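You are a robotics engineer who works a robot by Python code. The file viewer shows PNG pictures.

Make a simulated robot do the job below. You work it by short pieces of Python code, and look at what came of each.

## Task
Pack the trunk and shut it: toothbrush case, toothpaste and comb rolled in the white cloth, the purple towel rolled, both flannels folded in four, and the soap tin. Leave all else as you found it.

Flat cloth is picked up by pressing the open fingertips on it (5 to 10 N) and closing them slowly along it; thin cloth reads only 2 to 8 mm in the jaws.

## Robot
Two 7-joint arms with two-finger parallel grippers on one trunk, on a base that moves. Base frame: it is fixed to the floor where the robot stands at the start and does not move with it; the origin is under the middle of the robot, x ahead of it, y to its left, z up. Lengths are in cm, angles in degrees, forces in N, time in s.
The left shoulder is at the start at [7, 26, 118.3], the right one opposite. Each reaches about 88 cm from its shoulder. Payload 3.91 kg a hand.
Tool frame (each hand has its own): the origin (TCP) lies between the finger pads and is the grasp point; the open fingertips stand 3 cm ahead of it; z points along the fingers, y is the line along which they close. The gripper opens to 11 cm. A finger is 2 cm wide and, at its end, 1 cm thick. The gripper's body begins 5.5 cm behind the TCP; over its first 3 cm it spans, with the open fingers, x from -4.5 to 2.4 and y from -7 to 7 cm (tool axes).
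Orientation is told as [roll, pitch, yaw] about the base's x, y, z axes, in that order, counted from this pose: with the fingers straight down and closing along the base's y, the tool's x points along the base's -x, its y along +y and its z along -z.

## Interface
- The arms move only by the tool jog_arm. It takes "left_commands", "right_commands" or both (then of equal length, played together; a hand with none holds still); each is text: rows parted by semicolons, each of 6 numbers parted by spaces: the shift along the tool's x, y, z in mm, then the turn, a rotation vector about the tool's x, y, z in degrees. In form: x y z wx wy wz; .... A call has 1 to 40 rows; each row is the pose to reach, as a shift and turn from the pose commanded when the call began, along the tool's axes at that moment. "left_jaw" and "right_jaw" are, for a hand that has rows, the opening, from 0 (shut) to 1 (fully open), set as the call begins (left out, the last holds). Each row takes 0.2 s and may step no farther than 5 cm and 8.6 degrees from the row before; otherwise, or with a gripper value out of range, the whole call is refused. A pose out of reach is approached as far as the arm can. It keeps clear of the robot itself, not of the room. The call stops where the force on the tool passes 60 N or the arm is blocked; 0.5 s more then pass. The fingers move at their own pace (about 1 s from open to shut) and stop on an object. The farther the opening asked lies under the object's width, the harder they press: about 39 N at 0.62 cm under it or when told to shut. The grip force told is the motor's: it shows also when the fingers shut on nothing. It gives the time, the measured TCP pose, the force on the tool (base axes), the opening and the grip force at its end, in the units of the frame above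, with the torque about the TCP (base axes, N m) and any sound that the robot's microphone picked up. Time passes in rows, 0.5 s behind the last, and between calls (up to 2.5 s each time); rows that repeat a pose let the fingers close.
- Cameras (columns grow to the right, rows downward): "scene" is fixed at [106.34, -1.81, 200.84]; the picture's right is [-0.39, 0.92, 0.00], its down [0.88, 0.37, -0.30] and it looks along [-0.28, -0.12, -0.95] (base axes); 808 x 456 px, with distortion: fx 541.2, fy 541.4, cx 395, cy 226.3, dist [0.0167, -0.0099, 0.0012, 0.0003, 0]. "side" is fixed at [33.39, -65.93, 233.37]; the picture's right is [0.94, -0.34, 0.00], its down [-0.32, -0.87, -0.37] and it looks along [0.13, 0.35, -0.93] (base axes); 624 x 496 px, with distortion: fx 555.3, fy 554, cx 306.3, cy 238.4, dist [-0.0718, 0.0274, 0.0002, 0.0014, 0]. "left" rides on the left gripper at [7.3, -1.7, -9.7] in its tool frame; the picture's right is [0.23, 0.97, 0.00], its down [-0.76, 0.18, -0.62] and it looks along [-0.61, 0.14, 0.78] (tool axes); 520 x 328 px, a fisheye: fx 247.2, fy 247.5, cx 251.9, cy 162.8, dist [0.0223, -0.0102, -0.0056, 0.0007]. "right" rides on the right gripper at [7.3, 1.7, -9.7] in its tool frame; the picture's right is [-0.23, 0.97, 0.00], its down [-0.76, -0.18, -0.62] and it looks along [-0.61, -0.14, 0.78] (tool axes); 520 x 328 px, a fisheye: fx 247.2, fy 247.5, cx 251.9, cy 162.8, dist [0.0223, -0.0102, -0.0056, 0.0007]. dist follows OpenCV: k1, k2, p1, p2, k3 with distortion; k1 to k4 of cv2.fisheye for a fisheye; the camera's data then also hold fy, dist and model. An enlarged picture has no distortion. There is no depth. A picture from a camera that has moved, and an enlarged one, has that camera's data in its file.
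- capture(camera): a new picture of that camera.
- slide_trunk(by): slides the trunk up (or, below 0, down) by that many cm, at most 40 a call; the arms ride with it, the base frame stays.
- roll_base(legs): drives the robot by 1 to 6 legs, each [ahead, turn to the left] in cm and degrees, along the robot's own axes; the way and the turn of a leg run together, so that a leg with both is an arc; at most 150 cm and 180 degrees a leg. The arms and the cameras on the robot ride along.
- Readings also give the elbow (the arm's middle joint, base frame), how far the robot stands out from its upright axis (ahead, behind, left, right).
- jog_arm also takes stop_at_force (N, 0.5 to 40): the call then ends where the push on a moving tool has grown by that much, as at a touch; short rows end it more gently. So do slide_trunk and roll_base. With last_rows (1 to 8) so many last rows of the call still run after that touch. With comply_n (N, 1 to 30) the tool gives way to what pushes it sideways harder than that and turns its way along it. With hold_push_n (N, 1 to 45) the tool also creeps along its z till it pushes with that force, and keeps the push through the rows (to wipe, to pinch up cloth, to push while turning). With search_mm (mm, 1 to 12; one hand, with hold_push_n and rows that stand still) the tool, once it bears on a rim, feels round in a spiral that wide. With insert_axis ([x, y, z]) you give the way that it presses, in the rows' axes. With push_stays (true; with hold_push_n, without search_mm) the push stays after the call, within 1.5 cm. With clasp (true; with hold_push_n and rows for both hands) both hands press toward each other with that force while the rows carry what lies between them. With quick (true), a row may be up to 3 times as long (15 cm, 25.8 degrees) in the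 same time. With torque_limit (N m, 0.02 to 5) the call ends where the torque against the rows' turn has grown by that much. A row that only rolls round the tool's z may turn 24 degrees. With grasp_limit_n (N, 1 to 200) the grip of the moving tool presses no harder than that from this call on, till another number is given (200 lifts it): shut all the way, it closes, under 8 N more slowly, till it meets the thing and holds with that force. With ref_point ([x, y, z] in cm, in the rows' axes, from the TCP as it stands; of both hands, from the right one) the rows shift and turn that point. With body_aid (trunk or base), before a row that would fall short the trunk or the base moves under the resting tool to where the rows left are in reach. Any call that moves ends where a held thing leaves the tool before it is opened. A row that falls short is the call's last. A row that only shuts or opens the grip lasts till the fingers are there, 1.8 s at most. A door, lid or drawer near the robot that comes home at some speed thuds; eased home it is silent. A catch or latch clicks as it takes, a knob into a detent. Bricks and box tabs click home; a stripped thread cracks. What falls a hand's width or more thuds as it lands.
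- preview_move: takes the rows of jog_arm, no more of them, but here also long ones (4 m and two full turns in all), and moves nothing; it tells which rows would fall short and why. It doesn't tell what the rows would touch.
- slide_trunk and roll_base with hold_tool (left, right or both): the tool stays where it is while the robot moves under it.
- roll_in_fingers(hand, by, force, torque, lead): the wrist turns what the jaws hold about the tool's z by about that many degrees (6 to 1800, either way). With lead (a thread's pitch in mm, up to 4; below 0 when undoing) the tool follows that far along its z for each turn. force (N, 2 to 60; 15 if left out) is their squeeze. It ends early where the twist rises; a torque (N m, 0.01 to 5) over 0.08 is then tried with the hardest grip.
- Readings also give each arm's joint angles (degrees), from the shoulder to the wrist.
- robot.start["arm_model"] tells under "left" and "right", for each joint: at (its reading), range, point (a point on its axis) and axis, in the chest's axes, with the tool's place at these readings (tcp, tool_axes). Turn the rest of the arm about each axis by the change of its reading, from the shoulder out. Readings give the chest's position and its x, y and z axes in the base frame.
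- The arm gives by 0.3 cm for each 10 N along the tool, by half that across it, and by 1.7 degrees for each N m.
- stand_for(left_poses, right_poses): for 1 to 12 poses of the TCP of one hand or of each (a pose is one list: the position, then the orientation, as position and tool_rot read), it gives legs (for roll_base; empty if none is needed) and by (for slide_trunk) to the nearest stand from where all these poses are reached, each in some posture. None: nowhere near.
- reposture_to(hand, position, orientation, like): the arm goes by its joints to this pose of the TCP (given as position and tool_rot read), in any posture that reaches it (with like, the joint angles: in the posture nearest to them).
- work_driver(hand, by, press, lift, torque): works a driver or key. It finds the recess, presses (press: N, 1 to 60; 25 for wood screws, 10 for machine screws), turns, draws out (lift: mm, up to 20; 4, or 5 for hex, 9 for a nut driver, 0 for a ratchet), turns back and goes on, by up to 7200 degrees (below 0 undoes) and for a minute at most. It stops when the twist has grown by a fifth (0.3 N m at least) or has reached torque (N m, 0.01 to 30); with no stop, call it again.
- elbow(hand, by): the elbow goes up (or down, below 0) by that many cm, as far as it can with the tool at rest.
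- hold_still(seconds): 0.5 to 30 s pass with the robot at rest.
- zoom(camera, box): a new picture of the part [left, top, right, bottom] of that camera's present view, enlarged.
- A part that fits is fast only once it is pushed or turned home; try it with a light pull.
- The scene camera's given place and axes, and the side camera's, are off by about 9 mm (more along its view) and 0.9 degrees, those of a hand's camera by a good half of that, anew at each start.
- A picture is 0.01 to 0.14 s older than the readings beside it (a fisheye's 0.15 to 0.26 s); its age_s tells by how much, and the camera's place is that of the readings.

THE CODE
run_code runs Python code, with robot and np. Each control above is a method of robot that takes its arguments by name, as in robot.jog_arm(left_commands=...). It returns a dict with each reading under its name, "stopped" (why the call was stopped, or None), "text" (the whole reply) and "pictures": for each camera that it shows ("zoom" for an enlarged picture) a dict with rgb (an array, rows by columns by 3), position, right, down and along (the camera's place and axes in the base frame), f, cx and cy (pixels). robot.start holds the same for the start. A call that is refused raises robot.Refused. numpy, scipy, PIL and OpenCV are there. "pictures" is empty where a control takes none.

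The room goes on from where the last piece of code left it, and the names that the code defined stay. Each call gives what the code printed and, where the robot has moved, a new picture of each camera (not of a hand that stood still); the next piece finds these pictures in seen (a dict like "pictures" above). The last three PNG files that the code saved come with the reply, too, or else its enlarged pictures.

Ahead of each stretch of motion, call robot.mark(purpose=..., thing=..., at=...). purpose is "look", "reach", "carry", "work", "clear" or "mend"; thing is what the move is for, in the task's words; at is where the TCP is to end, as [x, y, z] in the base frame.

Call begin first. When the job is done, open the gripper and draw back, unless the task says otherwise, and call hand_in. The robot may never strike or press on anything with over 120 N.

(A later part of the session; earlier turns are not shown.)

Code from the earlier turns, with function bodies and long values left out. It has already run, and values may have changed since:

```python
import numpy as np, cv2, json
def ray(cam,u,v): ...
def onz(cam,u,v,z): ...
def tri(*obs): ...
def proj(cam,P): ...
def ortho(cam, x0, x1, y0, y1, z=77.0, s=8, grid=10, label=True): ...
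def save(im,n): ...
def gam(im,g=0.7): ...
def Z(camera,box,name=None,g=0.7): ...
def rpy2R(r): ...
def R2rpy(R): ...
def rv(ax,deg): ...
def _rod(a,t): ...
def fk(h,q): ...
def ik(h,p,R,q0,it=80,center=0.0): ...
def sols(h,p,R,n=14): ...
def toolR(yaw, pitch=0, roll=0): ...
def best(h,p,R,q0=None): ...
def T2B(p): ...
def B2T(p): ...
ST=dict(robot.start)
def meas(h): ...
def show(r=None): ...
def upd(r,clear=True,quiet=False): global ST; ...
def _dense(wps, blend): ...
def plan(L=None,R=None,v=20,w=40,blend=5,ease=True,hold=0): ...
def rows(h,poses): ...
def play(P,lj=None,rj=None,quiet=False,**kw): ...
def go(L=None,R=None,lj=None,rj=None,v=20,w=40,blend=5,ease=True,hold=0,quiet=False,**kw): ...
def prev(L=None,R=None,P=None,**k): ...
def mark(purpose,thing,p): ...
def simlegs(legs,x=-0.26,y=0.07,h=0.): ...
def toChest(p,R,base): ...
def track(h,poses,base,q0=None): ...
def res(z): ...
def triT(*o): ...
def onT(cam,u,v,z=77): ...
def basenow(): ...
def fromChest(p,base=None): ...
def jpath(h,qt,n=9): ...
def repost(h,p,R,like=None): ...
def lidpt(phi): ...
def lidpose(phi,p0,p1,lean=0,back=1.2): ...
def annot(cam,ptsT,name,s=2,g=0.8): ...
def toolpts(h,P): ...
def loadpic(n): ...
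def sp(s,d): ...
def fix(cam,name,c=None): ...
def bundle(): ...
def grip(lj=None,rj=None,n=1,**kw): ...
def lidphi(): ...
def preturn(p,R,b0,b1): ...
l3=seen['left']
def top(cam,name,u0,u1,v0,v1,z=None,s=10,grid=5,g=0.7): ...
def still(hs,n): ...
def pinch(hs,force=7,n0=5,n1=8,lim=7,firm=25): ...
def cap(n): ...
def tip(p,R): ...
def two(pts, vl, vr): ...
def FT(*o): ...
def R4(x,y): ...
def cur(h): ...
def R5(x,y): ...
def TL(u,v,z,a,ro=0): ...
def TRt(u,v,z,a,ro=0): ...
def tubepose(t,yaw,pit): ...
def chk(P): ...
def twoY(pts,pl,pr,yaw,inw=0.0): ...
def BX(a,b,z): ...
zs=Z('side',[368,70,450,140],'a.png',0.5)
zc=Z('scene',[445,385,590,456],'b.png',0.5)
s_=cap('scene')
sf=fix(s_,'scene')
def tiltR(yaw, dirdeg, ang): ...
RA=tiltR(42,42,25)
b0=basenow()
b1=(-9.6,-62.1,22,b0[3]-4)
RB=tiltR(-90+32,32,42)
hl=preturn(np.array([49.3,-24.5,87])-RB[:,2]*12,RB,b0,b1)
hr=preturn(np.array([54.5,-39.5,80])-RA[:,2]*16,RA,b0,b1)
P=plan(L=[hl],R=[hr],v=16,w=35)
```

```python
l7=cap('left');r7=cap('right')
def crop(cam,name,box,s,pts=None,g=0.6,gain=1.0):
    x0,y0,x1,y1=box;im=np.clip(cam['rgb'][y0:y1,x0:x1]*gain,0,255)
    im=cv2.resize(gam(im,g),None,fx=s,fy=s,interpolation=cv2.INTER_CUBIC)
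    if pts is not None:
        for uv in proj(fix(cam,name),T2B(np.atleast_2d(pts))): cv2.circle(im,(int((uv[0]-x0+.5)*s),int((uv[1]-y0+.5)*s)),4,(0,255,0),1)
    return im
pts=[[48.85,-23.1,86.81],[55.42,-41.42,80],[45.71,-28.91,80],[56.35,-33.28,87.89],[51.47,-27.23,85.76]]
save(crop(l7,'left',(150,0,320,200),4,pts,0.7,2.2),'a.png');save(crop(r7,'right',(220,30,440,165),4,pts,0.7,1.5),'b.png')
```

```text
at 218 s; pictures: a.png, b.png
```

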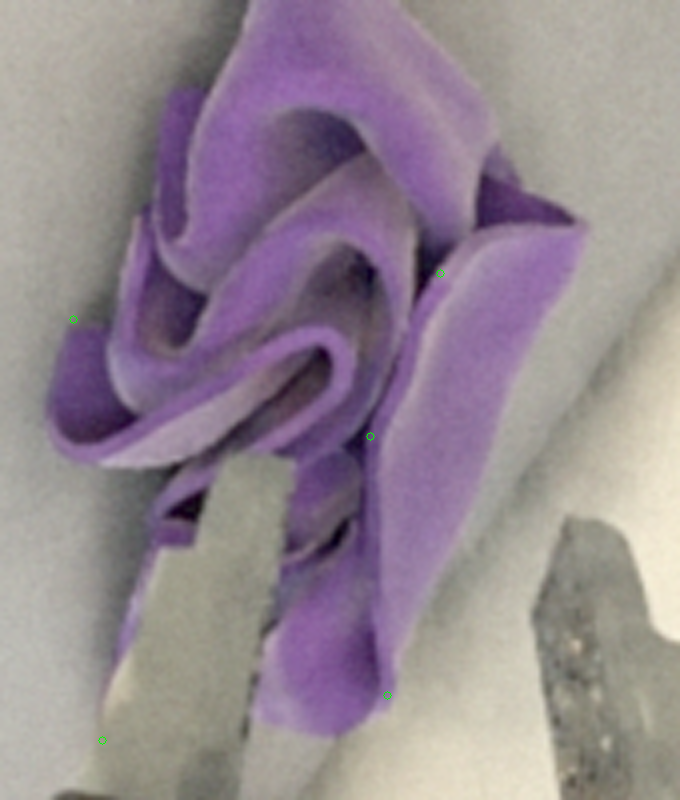

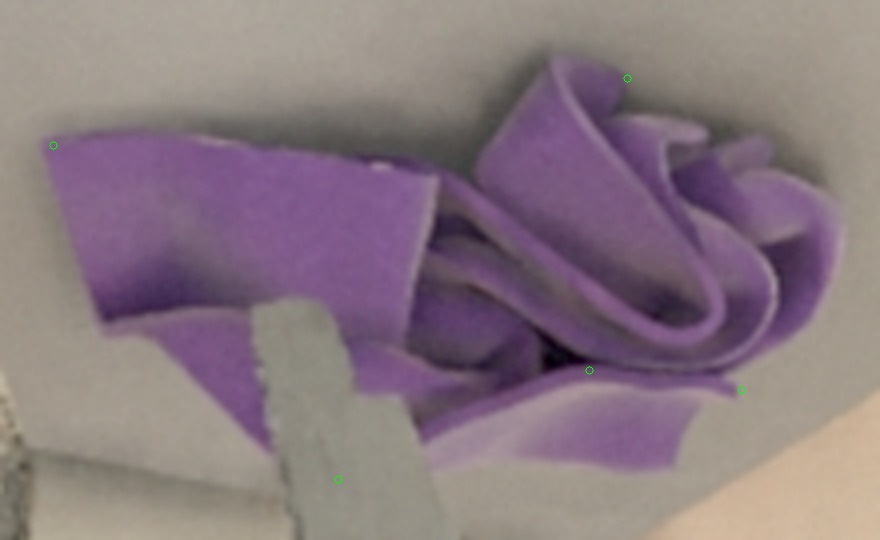

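```python
def LC(x,y): return (l7,'left',(x+.5)/4-.5+150,(y+.5)/4-.5)
def RC(x,y): return (r7,'right',(x+.5)/4-.5+220,(y+.5)/4-.5+30)
print('B',FT((zc,'scene',605,273),(zs,'side',209,136),RC(739,392),LC(450,255)))
print('F',FT((zs,'side',250,46),RC(676,466),LC(585,225)))
print('A',FT((zc,'scene',41,299),(zs,'side',508,464),RC(44,140)))
print('longfold',FT((zc,'scene',305,232),(zs,'side',330,343),RC(437,178)))
print('shortfold',FT((zs,'side',549,345),RC(103,328)))
print('E1',FT((zc,'scene',470,312),(zs,'side',300,195),RC(590,372),LC(373,436)))
print('mid long',FT((zc,'scene',150,262),RC(200,140)), FT((zc,'scene',100,280),RC(120,133)))
```

```text
B (array([ 48.93, -22.88,  86.66]), [0.16, 0.17, 0.1, 0.28])
F (array([ 53.59, -18.99,  85.9 ]), [0.11, 0.09, 0.05])
A (array([ 55.45, -41.49,  79.89]), [0.14, 0.06, 0.18])
longfold (array([ 50.48, -32.86,  81.92]), [0.19, 0.1, 0.1])
shortfold (array([ 59.56, -37.8 ,  81.97]), [0.09, 0.09])
E1 (array([ 51.46, -27.23,  85.83]), [0.06, 0.1, 0.01, 0.05])
mid long (array([ 53.15, -38.07,  80.57]), [0.31, 0.31]) (array([ 54.28, -39.68,  79.93]), [0.34, 0.34])
at 218 s; pictures: none, as the robot has not moved
```

```python
print('inner',FT((zc,'scene',533,222),(zs,'side',228,195),RC(712,318),LC(340,340)))
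print('second',FT((zc,'scene',598,218),(zs,'side',180,158),RC(772,290),LC(352,243)))
RB=tiltR(-90+38,38,63)
tB=np.array([51.5,-23.0,86.45])
dS=np.array([4.11,3.69,0]);dS/=np.linalg.norm(dS);nS=np.array([-dS[1],dS[0],0])
A=np.array([55.45,-41.49,80]);tA=A+dS*1.7+nS*1.35
print(tA)
RA=tiltR(42,42,22)
P=plan(L=[tip(tB-RB[:,2]*5.5,RB)],R=[tip(tA-RA[:,2]*3.5,RA)],v=8,w=20)
if chk(P):
    play(P,lj=3.8,rj=3.4)
    l8=cap('left');r8=cap('right')
    save(np.hstack([crop(l8,'left',(160,0,360,200),3,[[48.93,-22.88,86.66],[51.46,-27.23,85.83],[53.59,-18.99,85.9]],0.7,2.2),crop(r8,'right',(150,0,350,200),3,[A,[59.56,-37.8,81.97],[50.48,-32.86,81.92]],0.7,1.5)]),'a.png')
```

```text
inner (array([ 48.04, -25.82,  86.07]), [0.25, 0.35, 0.24, 0.14])
second (array([ 47.02, -23.45,  85.53]), [0.15, 0.71, 0.82, 0.34])
[ 55.81 -39.35  80.  ]
t 219.9 stopped None | base [ -9.7  -61.93] 29.4 chest z 126.6
  l [ 45.58 -27.64  90.27] z [ 0.7   0.54 -0.46] x [-0.61  0.79 -0.01] F [ 0.09 -0.11 -0.3 ] w 3.74 g 0.1 q [  85   -4 -131   82  -74  -60  119] el [ 24. -26. 121.]
  r [ 53.98 -40.98  86.01] z [ 0.28  0.25 -0.93] x [-0.69 -0.62 -0.38] F [ 0.26 -0.34 -0.2 ] w 3.46 g 0.1 q [  79    3 -106   58  -52  -14  124] el [ 41. -69. 119.]
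  >> left joints allow a turn about the tool's z of: [300.0, -270.0] | right joints allow a turn about the tool's z of: [180.0, -320.0]
at 220 s; pictures: scene, right, left, side, a.png
```

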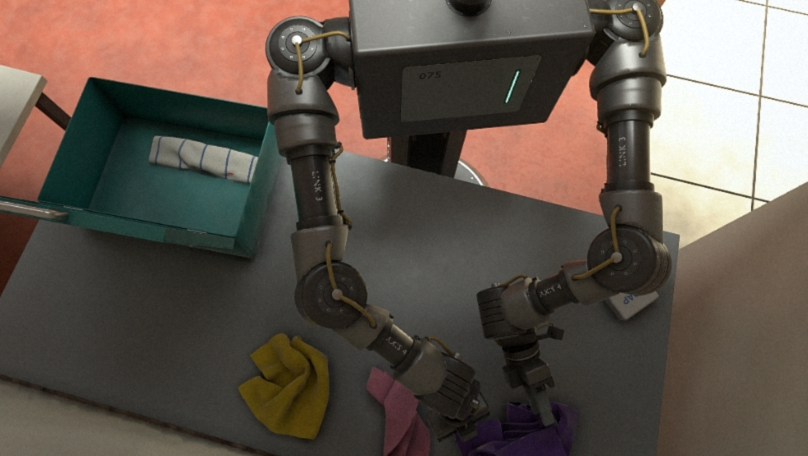

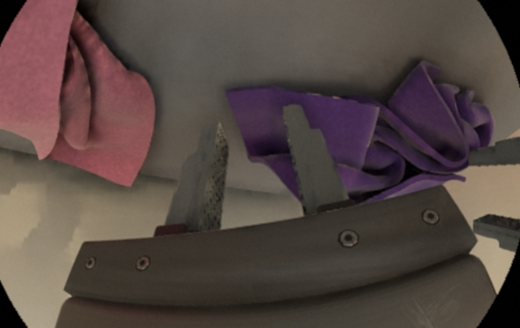

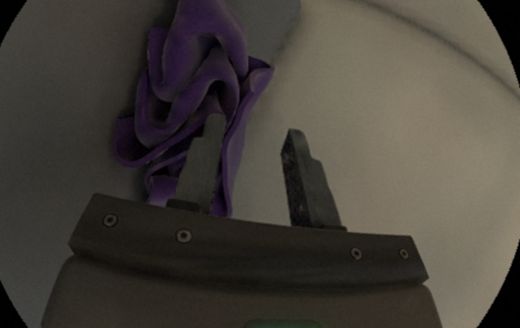

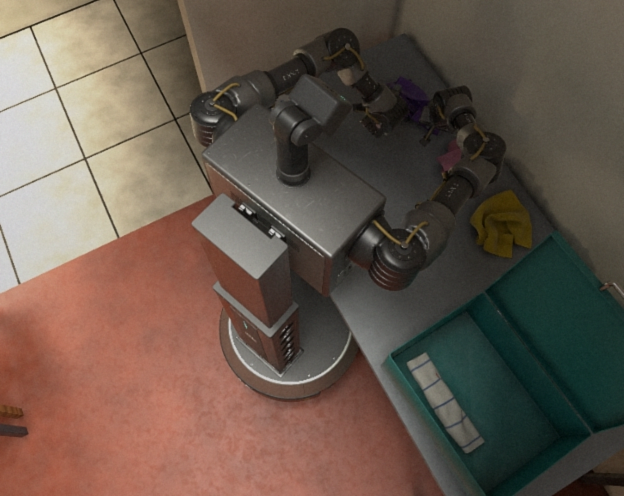

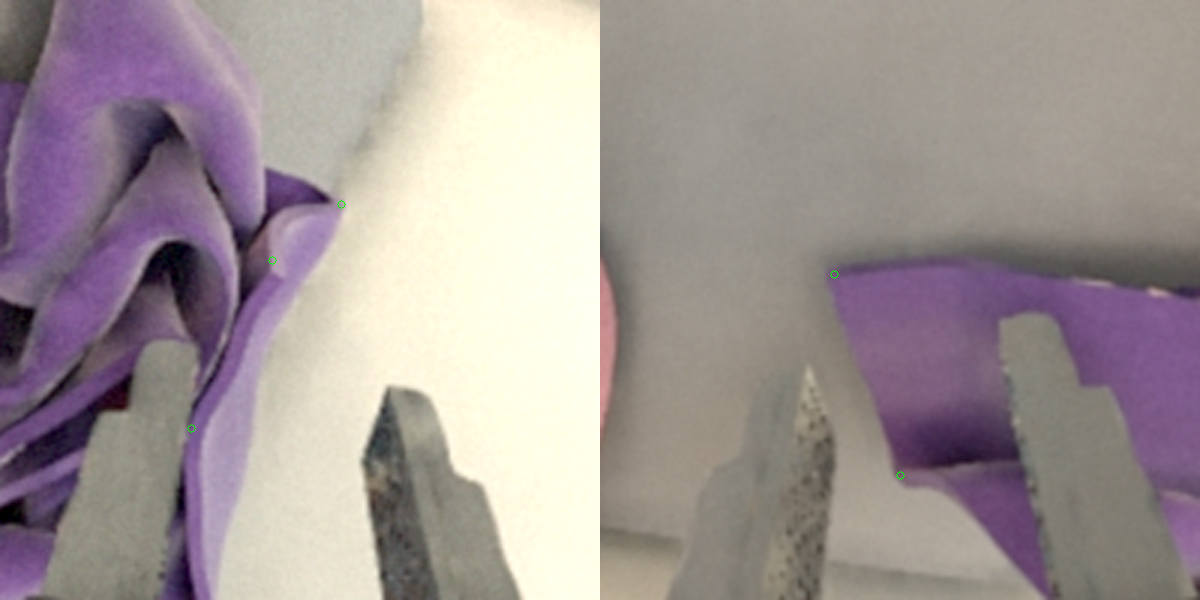

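```python
RB=tiltR(-90+15,15,63);dB=np.array([np.cos(np.radians(15)),np.sin(np.radians(15)),0])
tB=np.array([51.55,-22.75,87.05])
mark('reach','purple towel corner',tip(tB,RB)[0])
P=plan(L=[tip(tB-dB*3.6+[0,0,1.2],RB),tip(tB-dB*3.0,RB),tip(tB,RB)],v=4,w=20,blend=0.5)
if chk(P):
    play(P,lj=3.0)
    l8=cap('left');r8=cap('right')
    save(np.hstack([crop(l8,'left',(160,20,360,220),3,None,0.7,2.2),crop(r8,'right',(360,60,520,260),3,None,0.7,1.5)]),'a.png')
```

```text
t 223.0 stopped None | base [ -9.7  -61.93] 29.4 chest z 126.48
  l [ 48.98 -23.44  88.4 ] z [ 0.86  0.23 -0.45] x [-0.26  0.97  0.01] F [0.04 0.3  0.2 ] w 3.02 g 0.1 q [  83   17 -136   86    3  -56   38] el [ 17. -13. 120.]
  r [ 54.03 -41.    86.02] z [ 0.28  0.25 -0.93] x [-0.69 -0.62 -0.38] F [ 0.15 -0.42 -0.1 ] w 3.46 g 0.0 q [  79    3 -106   58  -52  -14  124] el [ 41. -69. 119.]
  >> left joints allow a turn about the tool's z of: [220.0, -270.0]
at 223 s; pictures: scene, left, side, a.png
```

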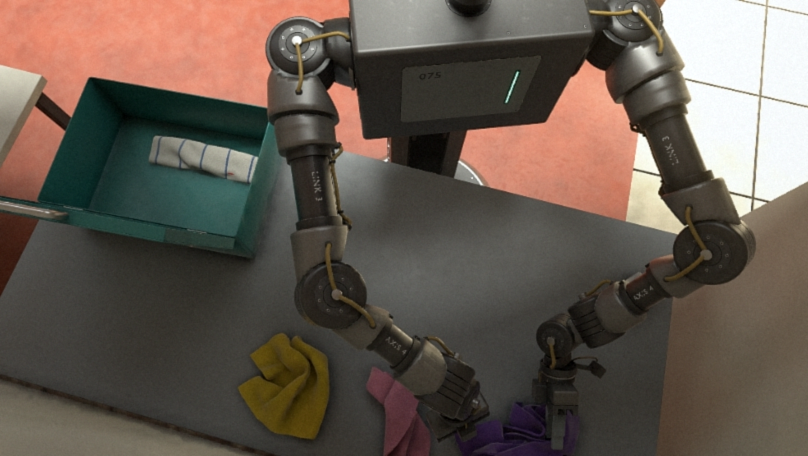

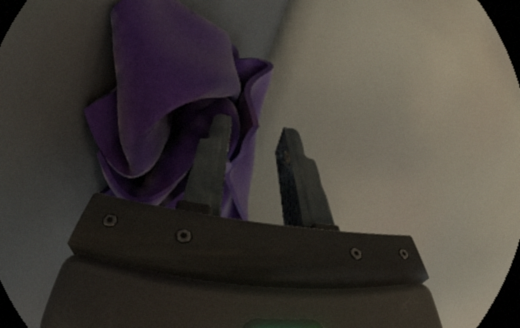

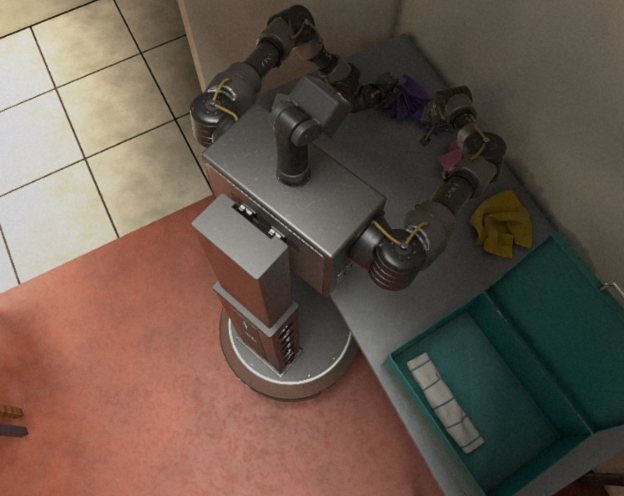

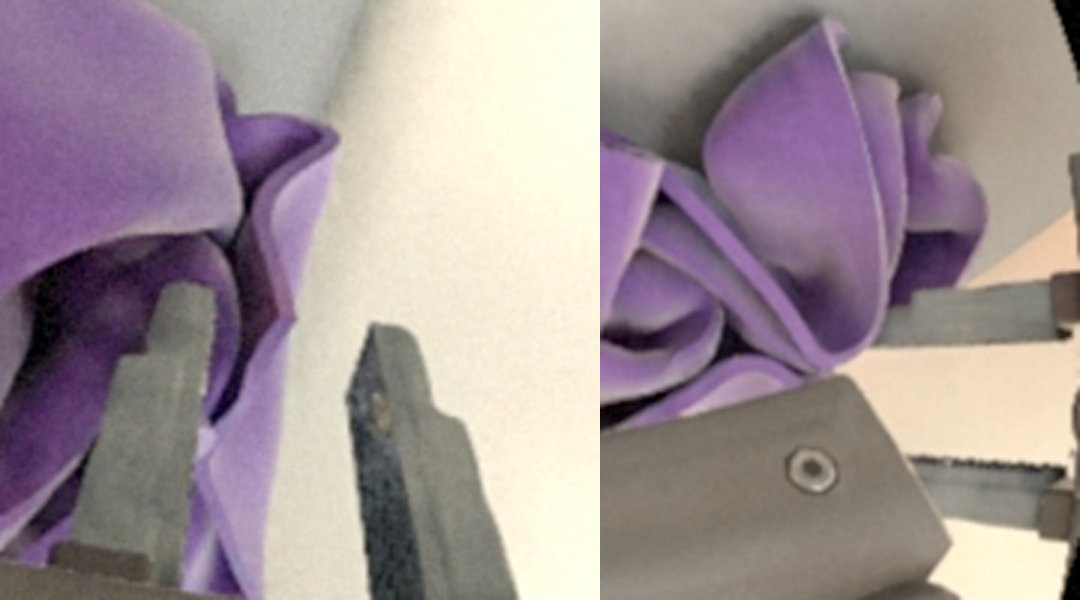

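```python
zs=Z('side',[368,65,450,135],'b.png',0.5);zc=Z('scene',[450,390,600,456],'c.png',0.5)
print(onT(fix(l8,'left'),258,126.5,87),onT(fix(l8,'left'),258,126.5,86.5),onT(fix(l8,'left'),258,126.5,87.5))
```

```text
[ 51.81 -22.26  87.  ] [ 53.51 -22.71  86.5 ] [ 50.12 -21.82  87.5 ]
at 223 s; pictures: b.png, c.png
```

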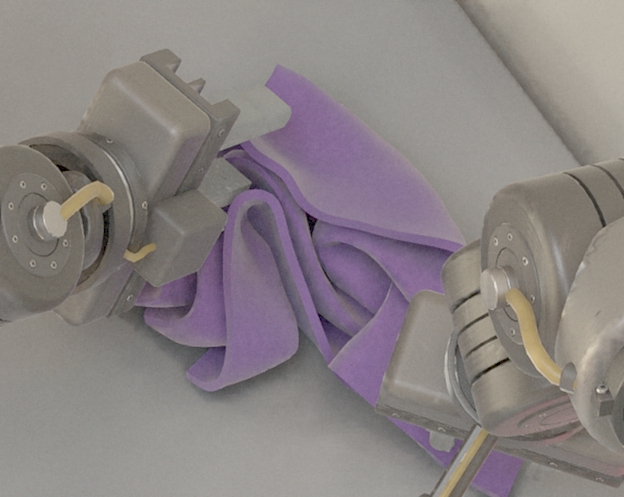

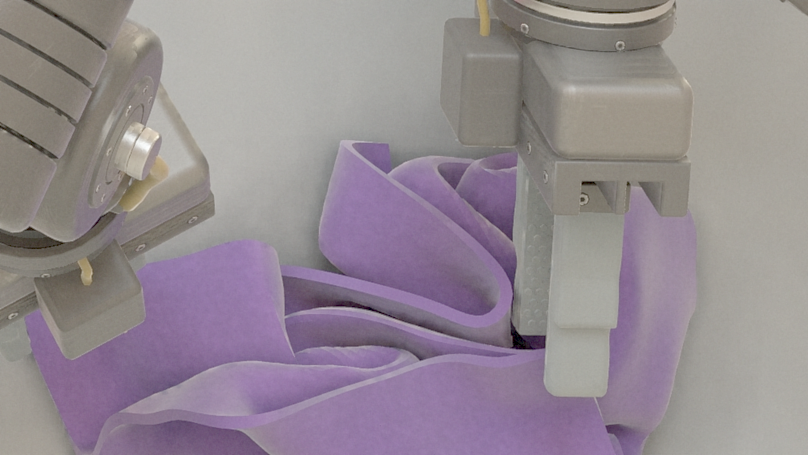

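```python
Bn,e=FT((zc,'scene',577,345),(l8,'left',258,126.5));print(Bn,e)
p,R=cur('left');print('tool coords',R.T@(Bn-p),'y axis',R[:,1])
print('F',FT((zs,'side',279,66),(l8,'left',272.5,66)))
```

```text
[ 50.89 -22.05  87.26] [0.03, 0.03]
tool coords [ 0.84 -0.02  2.48] y axis [0.44 0.11 0.89]
F (array([ 55.75, -18.46,  85.23]), [0.03, 0.03])
at 223 s; pictures: none, as the robot has not moved
```

```python
p,R=cur('left')
go(L=[(p+R[:,2]*1.5+R[:,0]*0.5+[0,0,0.3],R)],lj=1.9,v=4,quiet=True,grasp_limit_n=200)
l8=cap('left');a1=crop(l8,'left',(190,40,330,180),4,None,0.7,2.2)
grip(lj=0,quiet=True);print(ST['left_grip_width'],ST['left_finger_force'])
p,R=cur('left')
r=go(L=[(p+[-2,0,4],R)],v=5)
l9=cap('left');save(np.hstack([a1,crop(l9,'left',(190,40,330,180),4,None,0.7,2.2)]),'a.png')
```

```text
0.0 27.6
t 226.7 stopped None | base [ -9.7  -61.93] 29.4 chest z 126.5
  l [ 48.15 -22.56  92.02] z [ 0.86  0.23 -0.45] x [-0.26  0.97  0.01] F [0.34 0.26 0.  ] w 0.0 g 28.4 q [  82   25 -124   93    1  -56   26] el [ 14. -10. 119.]
  r [ 54.02 -40.99  86.  ] z [ 0.28  0.25 -0.93] x [-0.69 -0.62 -0.38] F [ 0.19 -0.83  0.4 ] w 3.46 g 0.1 q [  79    3 -106   58  -52  -14  124] el [ 41. -69. 119.]
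  >> left joints allow a turn about the tool's z of: [230.0, -270.0]
at 227 s; pictures: scene, left, side, a.png
```

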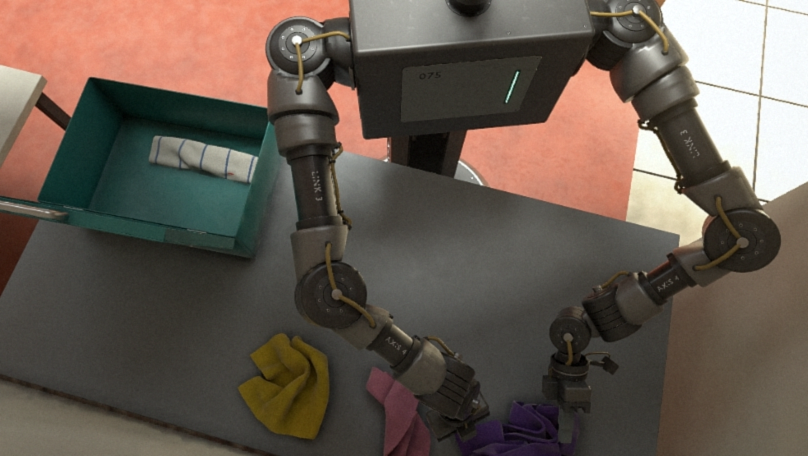

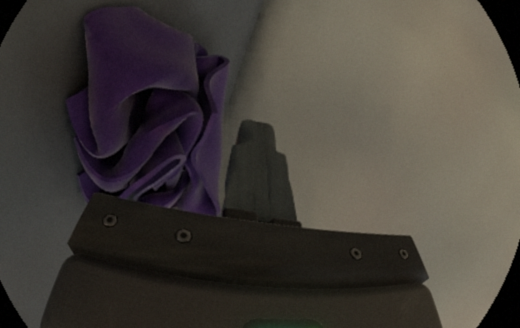

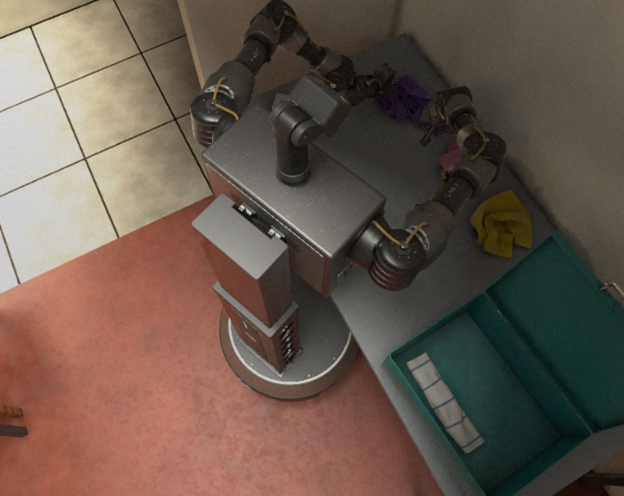

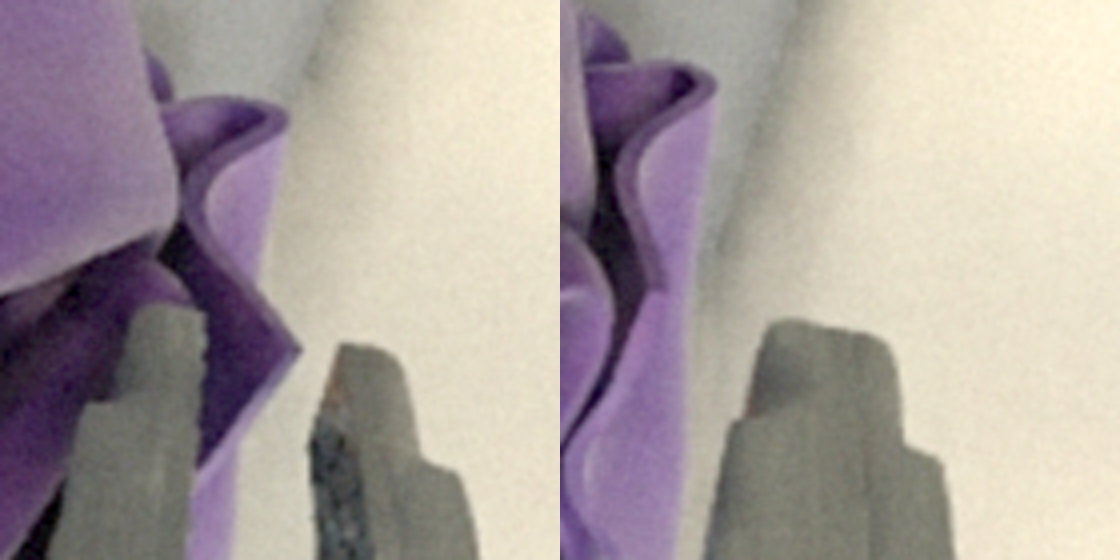

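```python
r8=cap('right');rf=fix(r8,'right')
save(crop(r8,'right',(190,50,390,200),4,[A,[59.56,-37.8,81.97],[50.48,-32.86,81.92]],0.7,1.5),'a.png')
```

```text
at 227 s; pictures: a.png
```

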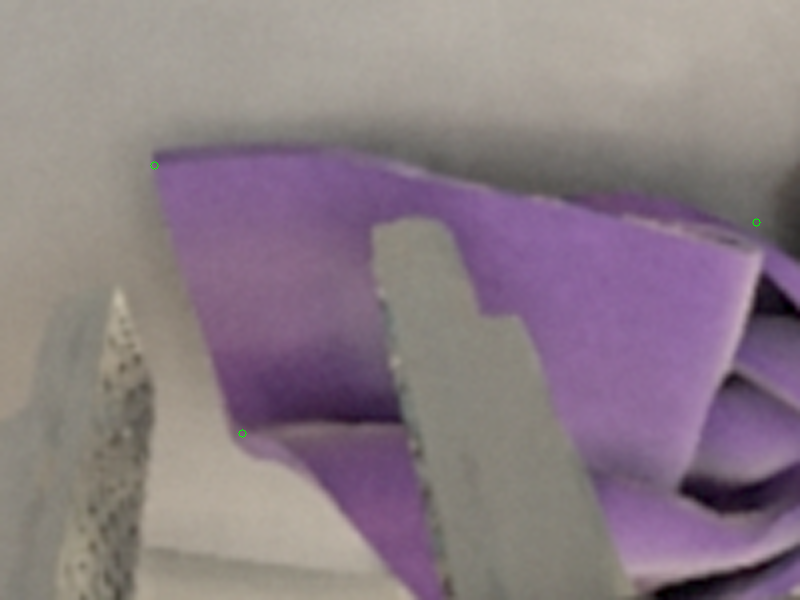

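```python
mark('reach','purple towel corner',tip(tA,RA)[0])
RLh=tiltR(-90,-10,60)
go(R=[tip(tA+[0,0,0.4]-RA[:,2]*0.5,RA)],L=[([43,-22,95],RLh)],lj=4,v=7,quiet=True)
mark('work','purple towel corner',tip(tA,RA)[0])
r=pinch(('right',),force=7,n0=5,n1=5,lim=15)
p,R=cur('right')
r=go(R=[(p+[-0.5,0,6],R)],v=8,grasp_limit_n=200)
```

```text
pressed [('right', np.float64(83.18), 6.3)]
closed [('right', np.float64(83.14), 7.9, 0.46, 16.2)]
t 234.4 stopped None | base [ -9.7  -61.93] 29.4 chest z 126.52
  l [ 42.98 -22.06  95.05] z [ 0.85 -0.15 -0.5 ] x [ 0.09  0.99 -0.15] F [ 0.2  -0.03 -0.4 ] w 4.01 g 0.1 q [  84   41 -122  103    6  -30   13] el [  6.  -3. 122.]
  r [ 54.53 -40.05  89.  ] z [ 0.28  0.25 -0.93] x [-0.69 -0.62 -0.37] F [ 0.36 -0.35 -0.5 ] w 0.38 g 39.4 q [  81    2 -102   57  -56  -13  123] el [ 41. -68. 120.]
  >> right joints allow a turn about the tool's z of: [190.0, -320.0]
at 234 s; pictures: scene, right, left, side
```

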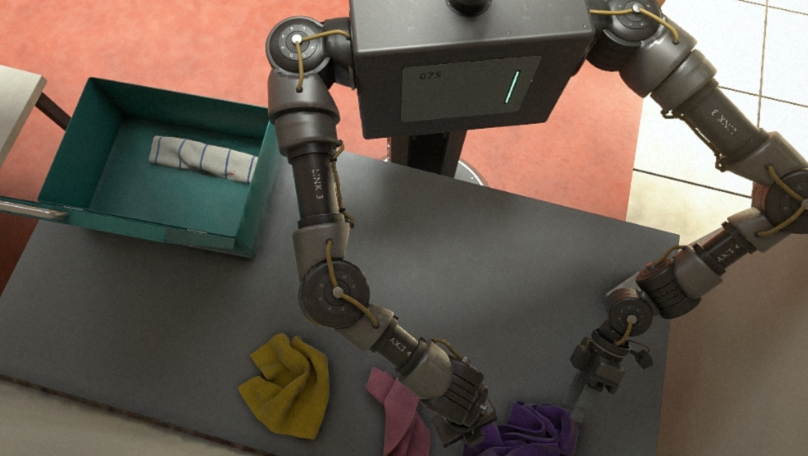

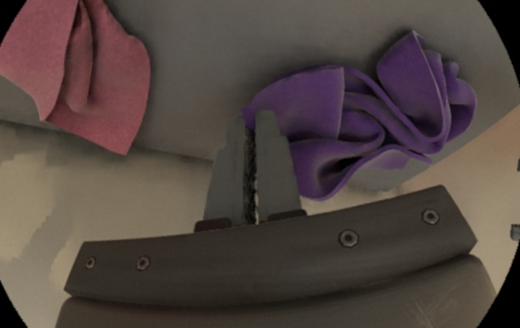

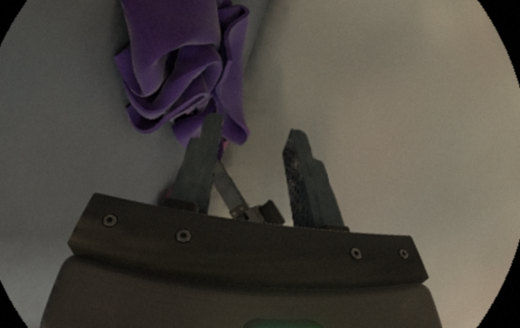

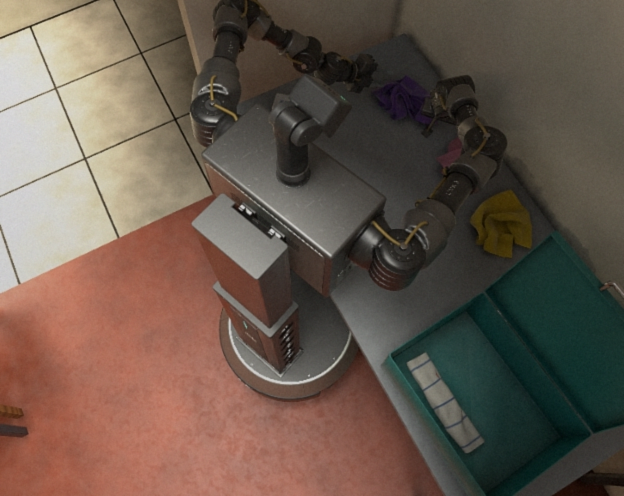

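```python
b0=basenow();b1=(-27,-65.7,0,b0[3]+6)
hr=preturn([28,-70,123],toolR(90,0,40),b0,b1);hl=preturn([22,-45,102],tiltR(-90,-30,35),b0,b1)
print(hr[0],hl[0])
P=plan(L=[([38,-25,97],tiltR(-85,0,45)),hl],R=[([51,-41,104],tiltR(70,70,30)),hr],v=14,w=30,blend=8)
def elbows(P,base=None):
    out={}
    for h in P:
        q=np.array(ST[h+'_joint angles']);E=[]
        for p,R in P[h]:
            q,e,J=ik(h,*toChest(p,R,base or basenow()),q,it=15);E.append(fromChest(J[3]))
        out[h]=np.array(E);print(h,'elbow v range',out[h][:,1].min().round(),out[h][:,1].max().round(),'end',out[h][-1].round(),q.round())
elbows(P)
if chk(P):
    mark('carry','purple towel',[28,-70,123]);play(P)
```

```text
[ 43.1  -45.66 117.  ] [ 28.2 -24.7  96. ]
left elbow v range -4.0 -2.0 end [  5.  -2. 129.] [  98.   44. -123.  129.  -37.  -37.   68.]
right elbow v range -85.0 -69.0 end [ 44. -85. 135.] [104.  28. -90.  97. -54.  24.  81.]
t 238.1 stopped None | base [ -9.7  -61.93] 29.4 chest z 126.43
  l [ 28.19 -24.71  95.96] z [ 0.57 -0.08 -0.82] x [-0.28  0.91 -0.29] F [ 0.09 -0.11 -0.3 ] w 4.01 g 0.0 q [  98   44 -123  129  -36  -37   68] el [  5.  -2. 129.]
  r [ 43.25 -45.69 117.1 ] z [-0.25  0.6  -0.76] x [ 0.28 -0.71 -0.64] F [ 0.75 -0.4  -0.6 ] w 0.36 g 38.9 q [104  28 -91  96 -53  25  81] el [ 44. -85. 135.]
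  >> left joints allow a turn about the tool's z of: [240.0, -100.0] | right joints allow a turn about the tool's z of: [100.0, -270.0]
at 238 s; pictures: scene, right, left, side
```

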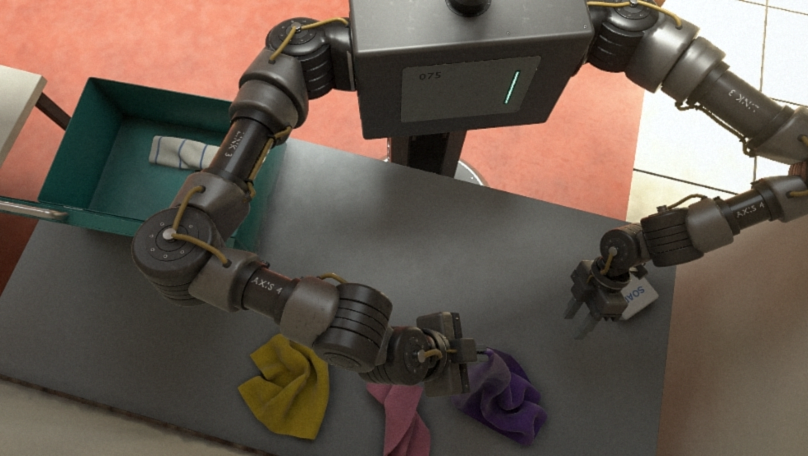

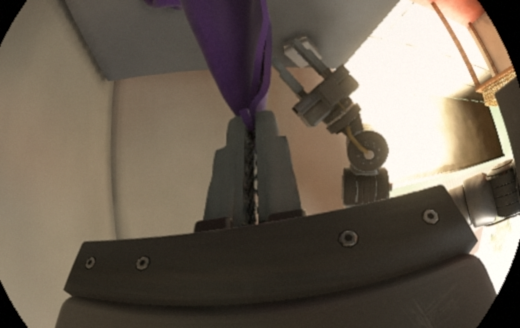

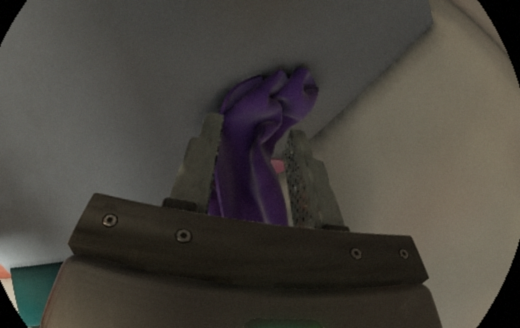

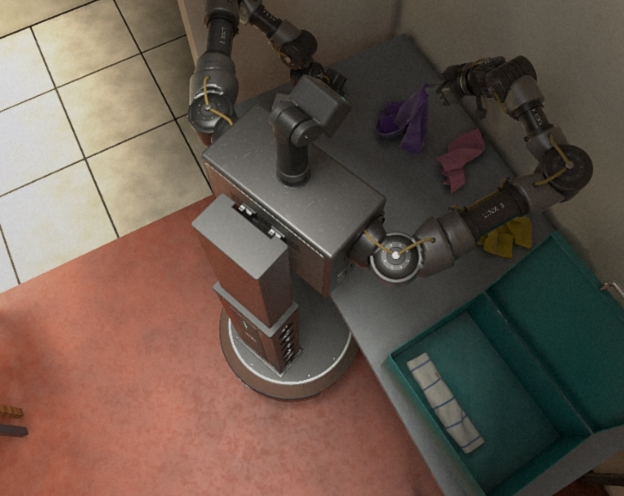

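```python
upd(robot.slide_trunk(by=7),quiet=True)
upd(robot.roll_base(legs=[[-18,-22]]))
```

```text
t 244.4 stopped None | base [-27.26 -65.81] 7.6 chest z 133.5
  l [ 21.88 -45.08 102.9 ] z [ 0.5  -0.29 -0.82] x [ 0.08  0.95 -0.29] F [ 0.5  -0.07 -0.1 ] w 4.01 g 0.1 q [  98   44 -123  129  -37  -38   68] el [  9. -15. 136.]
  r [ 27.94 -70.15 123.99] z [-0.    0.64 -0.76] x [-0.   -0.76 -0.64] F [ 0.65 -0.39 -0.3 ] w 0.36 g 39.3 q [104  28 -92  97 -53  25  81] el [  13. -107.  142.]
at 244 s; pictures: scene, right, left, side
```

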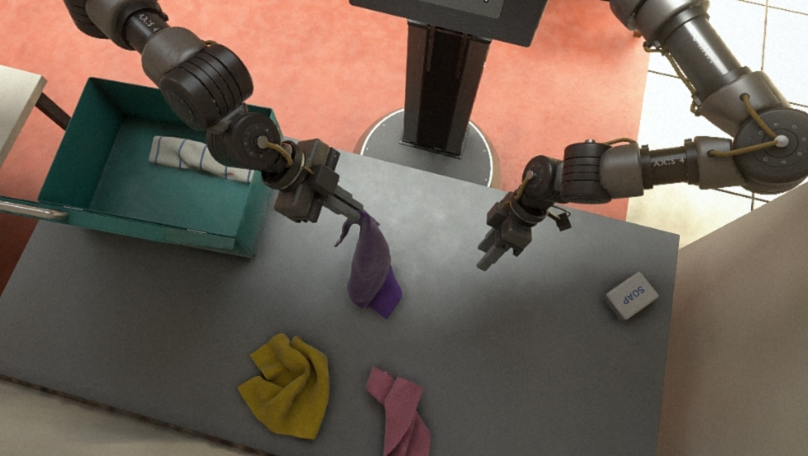

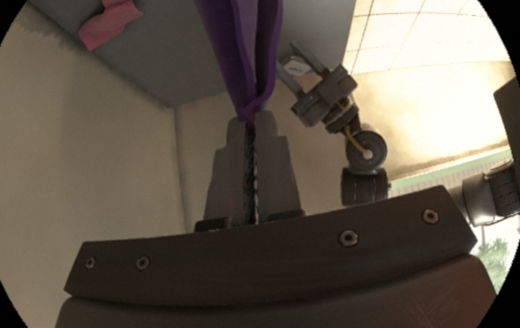

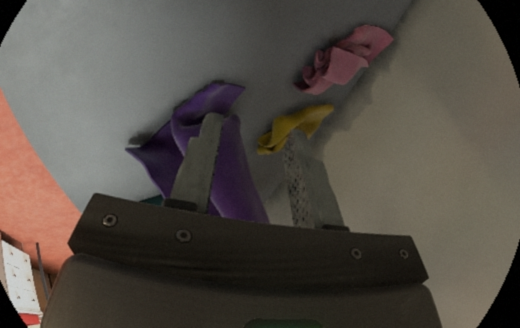

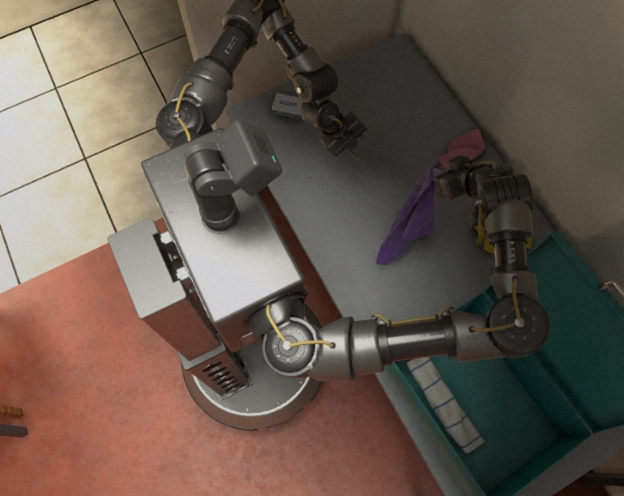

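```python
zs=Z('side',[355,160,465,280],'a.png',0.55);zc=Z('scene',[305,195,445,330],'b.png',0.55)
l9=cap('left');save(crop(l9,'left',(110,60,300,235),4,None,0.7,2.0),'c.png')
```

```text
at 248 s; pictures: a.png, b.png, c.png
```

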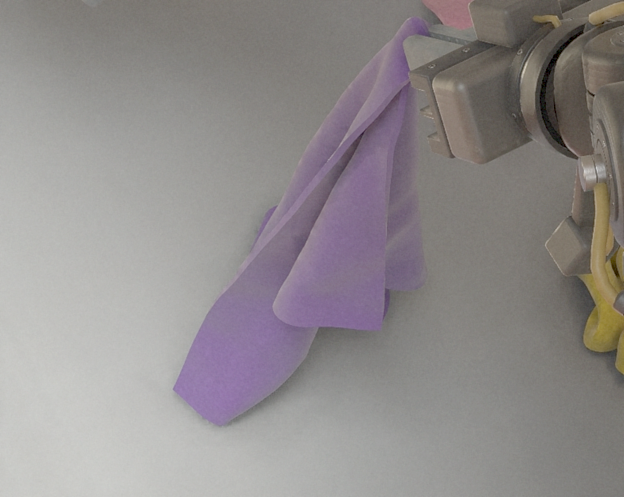

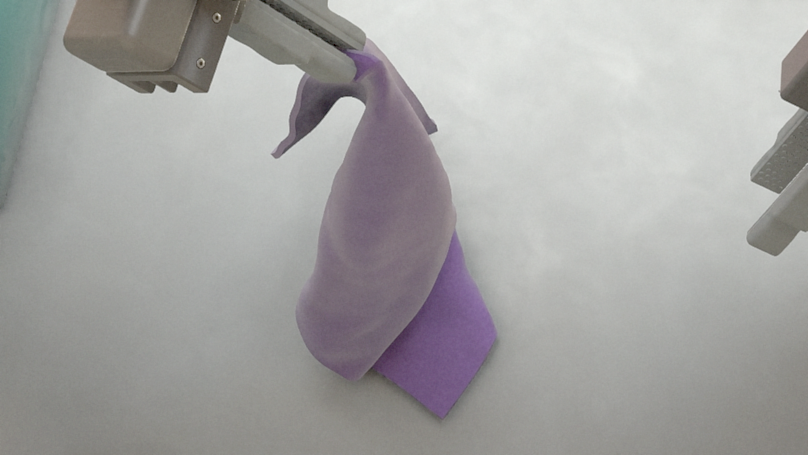

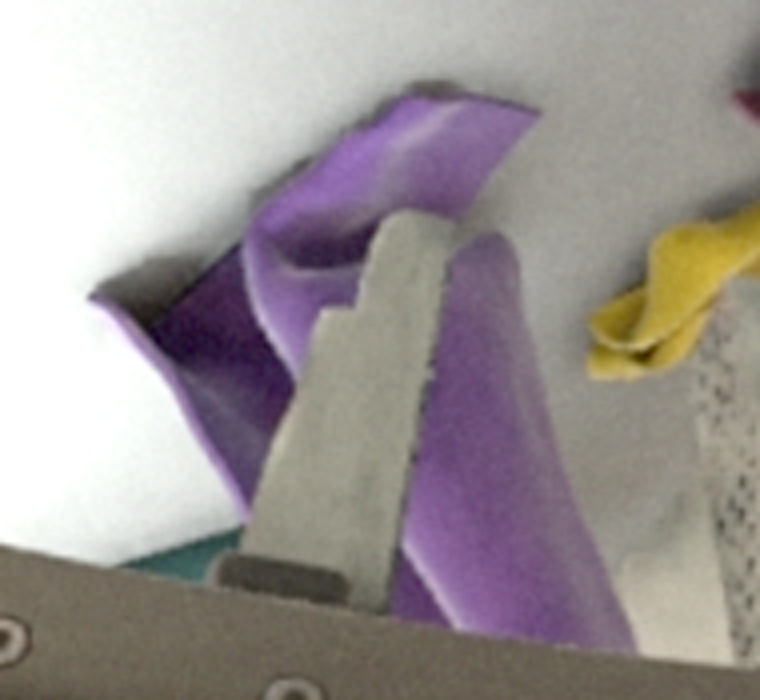

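```python
def LC(x,y): return (l9,'left',(x+.5)/4-.5+110,(y+.5)/4-.5+60)
Atip=cur('right')[0]+cur('right')[1][:,2]*3
for nm,o in (('C',[(zc,'scene',436,131),(zs,'side',175,389),LC(90,298)]),('D',[(zc,'scene',443,418),LC(540,113)]),('B',[(zc,'scene',274,155),(zs,'side',380,330)]),('B2',[(zc,'scene',290,125),(zs,'side',387,250)]),('fold',[(zc,'scene',352,97),(zs,'side',277,312)]),('Cfold',[(zs,'side',222,426),LC(150,330)])):
    p,e=FT(*o);print(nm,p,e,np.linalg.norm(p-Atip).round(1))
print(Atip)
```

```text
C [ 17.46 -67.94  80.32] [0.77, 0.43, 0.48] 42.7
D [ 36.73 -61.24  80.37] [0.01, 0.01] 42.8
B [ 26.63 -74.86  95.89] [0.21, 0.21] 26.7
B2 [ 26.67 -72.79 104.32] [0.05, 0.05] 18.0
fold [ 21.55 -71.08  95.83] [0.25, 0.25] 26.8
Cfold [ 19.46 -72.22  79.77] [0.37, 0.37] 43.0
[ 27.93 -68.22 121.7 ]
at 248 s; pictures: none, as the robot has not moved
```

```python
mark('carry','purple towel',[28,-68,135])
upd(robot.slide_trunk(by=8),quiet=True)
t0=np.array([28.5,-68,134.5])
Rp=[tip([28.2,-68,133],rv([0,0,1],-30)@toolR(90,0,48)),tip(t0,rv([0,0,1],-90)@toolR(90,0,55))]
P=plan(R=Rp,v=10,w=35,blend=2,hold=4);elbows(P)
if chk(P):
    play(P)
    zs=Z('side',[365,140,485,280],'a.png',0.55);zc=Z('scene',[295,190,445,330],'b.png',0.55)
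```

```text
right elbow v range -110.0 -100.0 end [  14. -100.  156.] [114.  17. -93. 115. -71. -27. 167.]
19 right hand would fall short: row 11, 12, 13, 14, 15, 16, 17, 18, 19 (row 11: joint 5, 7 at its end (1 is at the shoulder); short by 0.2 cm and 3.0 degrees; another posture of the arm reaches the last pose; with body_aid the robot looks for a place from which the rows are in reach)
at 249 s; pictures: scene, right, left, side
```

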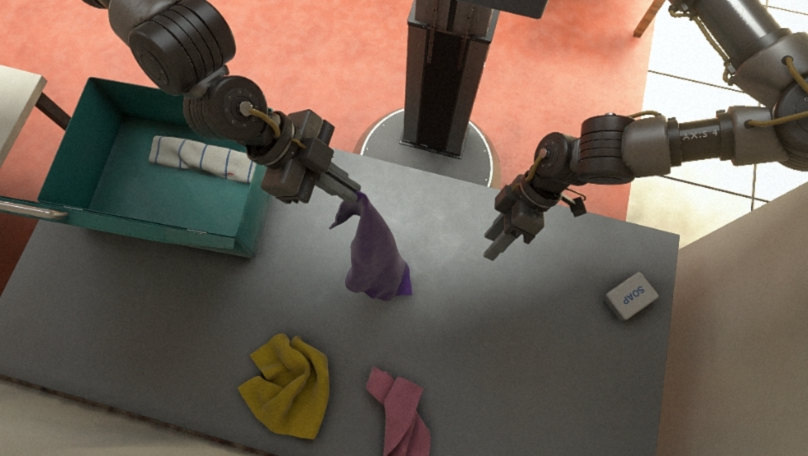

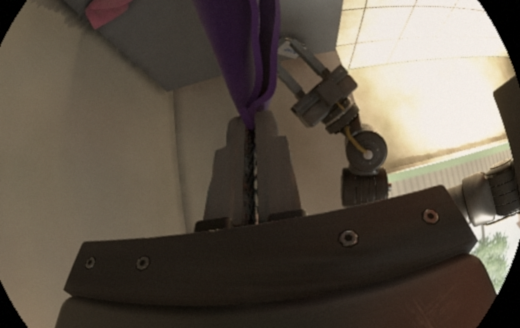

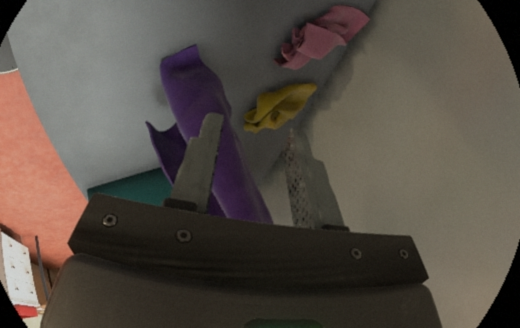

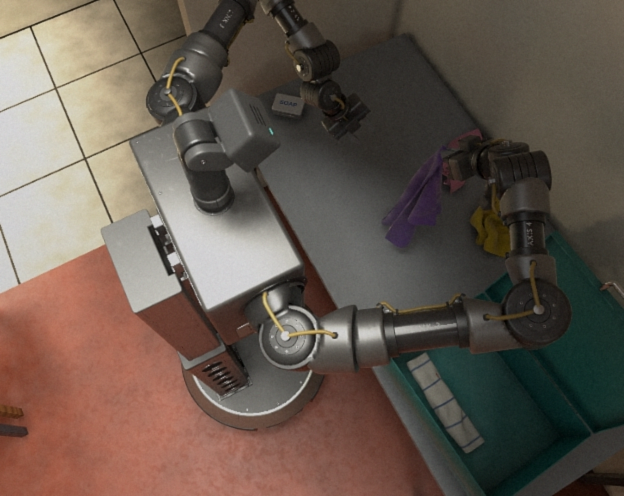

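```python
Rp=[tip([28,-68,130.5],tiltR(140,80,30)),tip([28,-68,131],tiltR(225,55,25))]
P=plan(R=Rp,v=10,w=40,blend=2,hold=3);elbows(P)
if chk(P):
    play(P)
    zs=Z('side',[365,140,485,280],'a.png',0.55);zc=Z('scene',[295,190,465,330],'b.png',0.55)
```

```text
right elbow v range -107.0 -99.0 end [ 10. -99. 163.] [ 127.   16. -115.  104.  -46.   17.  -40.]
t 256.5 stopped None | base [-27.26 -65.81] 7.6 chest z 141.5
  l [ 21.81 -45.1  110.97] z [ 0.5  -0.29 -0.82] x [ 0.08  0.95 -0.29] F [-0.15  0.42  0.2 ] w 4.01 g 0.2 q [  98   44 -123  129  -37  -37   68] el [  9. -15. 144.]
  r [ 27.24 -69.   133.78] z [ 0.24  0.35 -0.91] x [0.65 0.63 0.42] F [ 0.21 -0.73 -0.9 ] w 0.34 g 38.6 q [ 127   16 -114  104  -47   16  -40] el [ 10. -99. 163.]
  >> right joints allow a turn about the tool's z of: [220.0, -140.0]
at 257 s; pictures: scene, right, side, a.png, b.png
```

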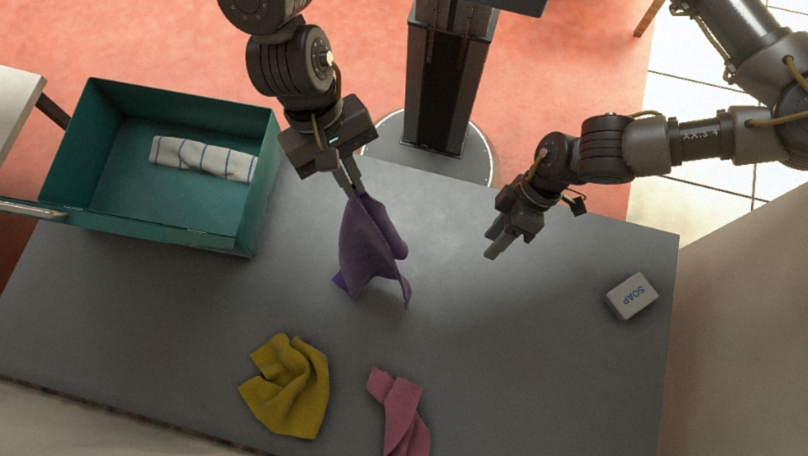

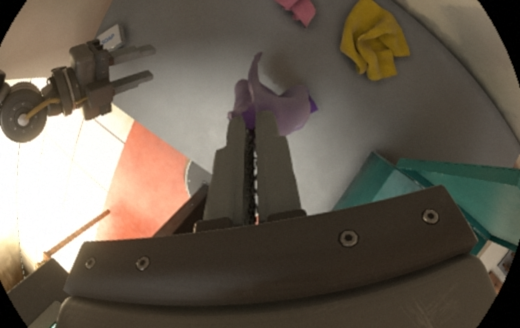

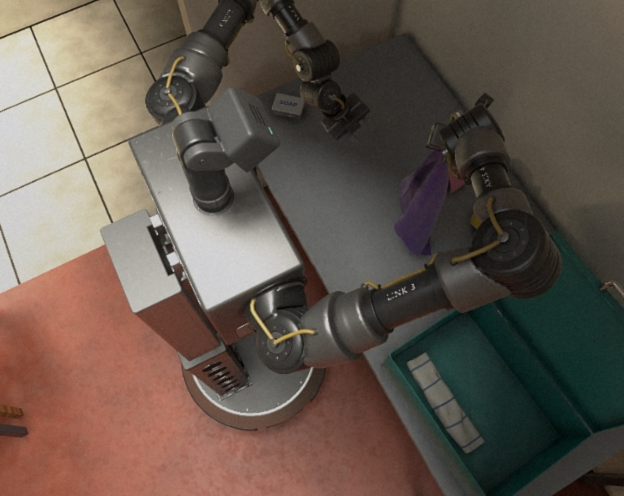

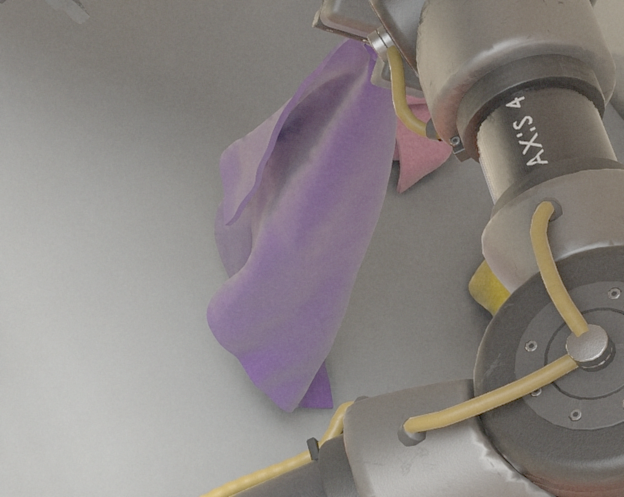

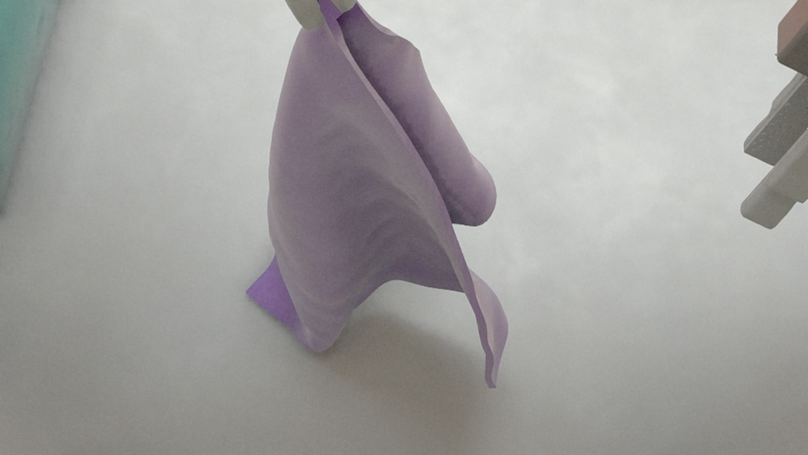

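```python
l9=cap('left');r9=cap('right')
save(np.hstack([crop(l9,'left',(120,30,320,235),3,None,0.7,2.0),crop(r9,'right',(205,30,335,153),5,None,0.7,1.2)]),'c.png')
Atip=cur('right')[0]+cur('right')[1][:,2]*3
for nm,o in (('far',[(zc,'scene',493,387),(r9,'right',260,53)]),('B?',[(zc,'scene',417,48),(zs,'side',228,224)]),('B2?',[(zc,'scene',385,32),(zs,'side',228,224)]),('fold',[(zc,'scene',490,215),(zs,'side',224,155)]),('D',[(zc,'scene',247,292),(zs,'side',333,407)])):
    p,e=FT(*o);print(nm,p,e,np.linalg.norm(p-Atip).round(1))
```

```text
far [ 34.93 -57.2   90.66] [0.04, 0.04] 42.4
B? [ 21.06 -66.52 108.89] [0.44, 0.44] 23.3
B2? [ 20.79 -67.69 110.48] [0.28, 0.28] 21.8
fold [ 26.92 -59.66 101.79] [0.35, 0.35] 30.4
D [ 31.66 -75.78  80.03] [0.04, 0.04] 51.8
at 259 s; pictures: c.png
```

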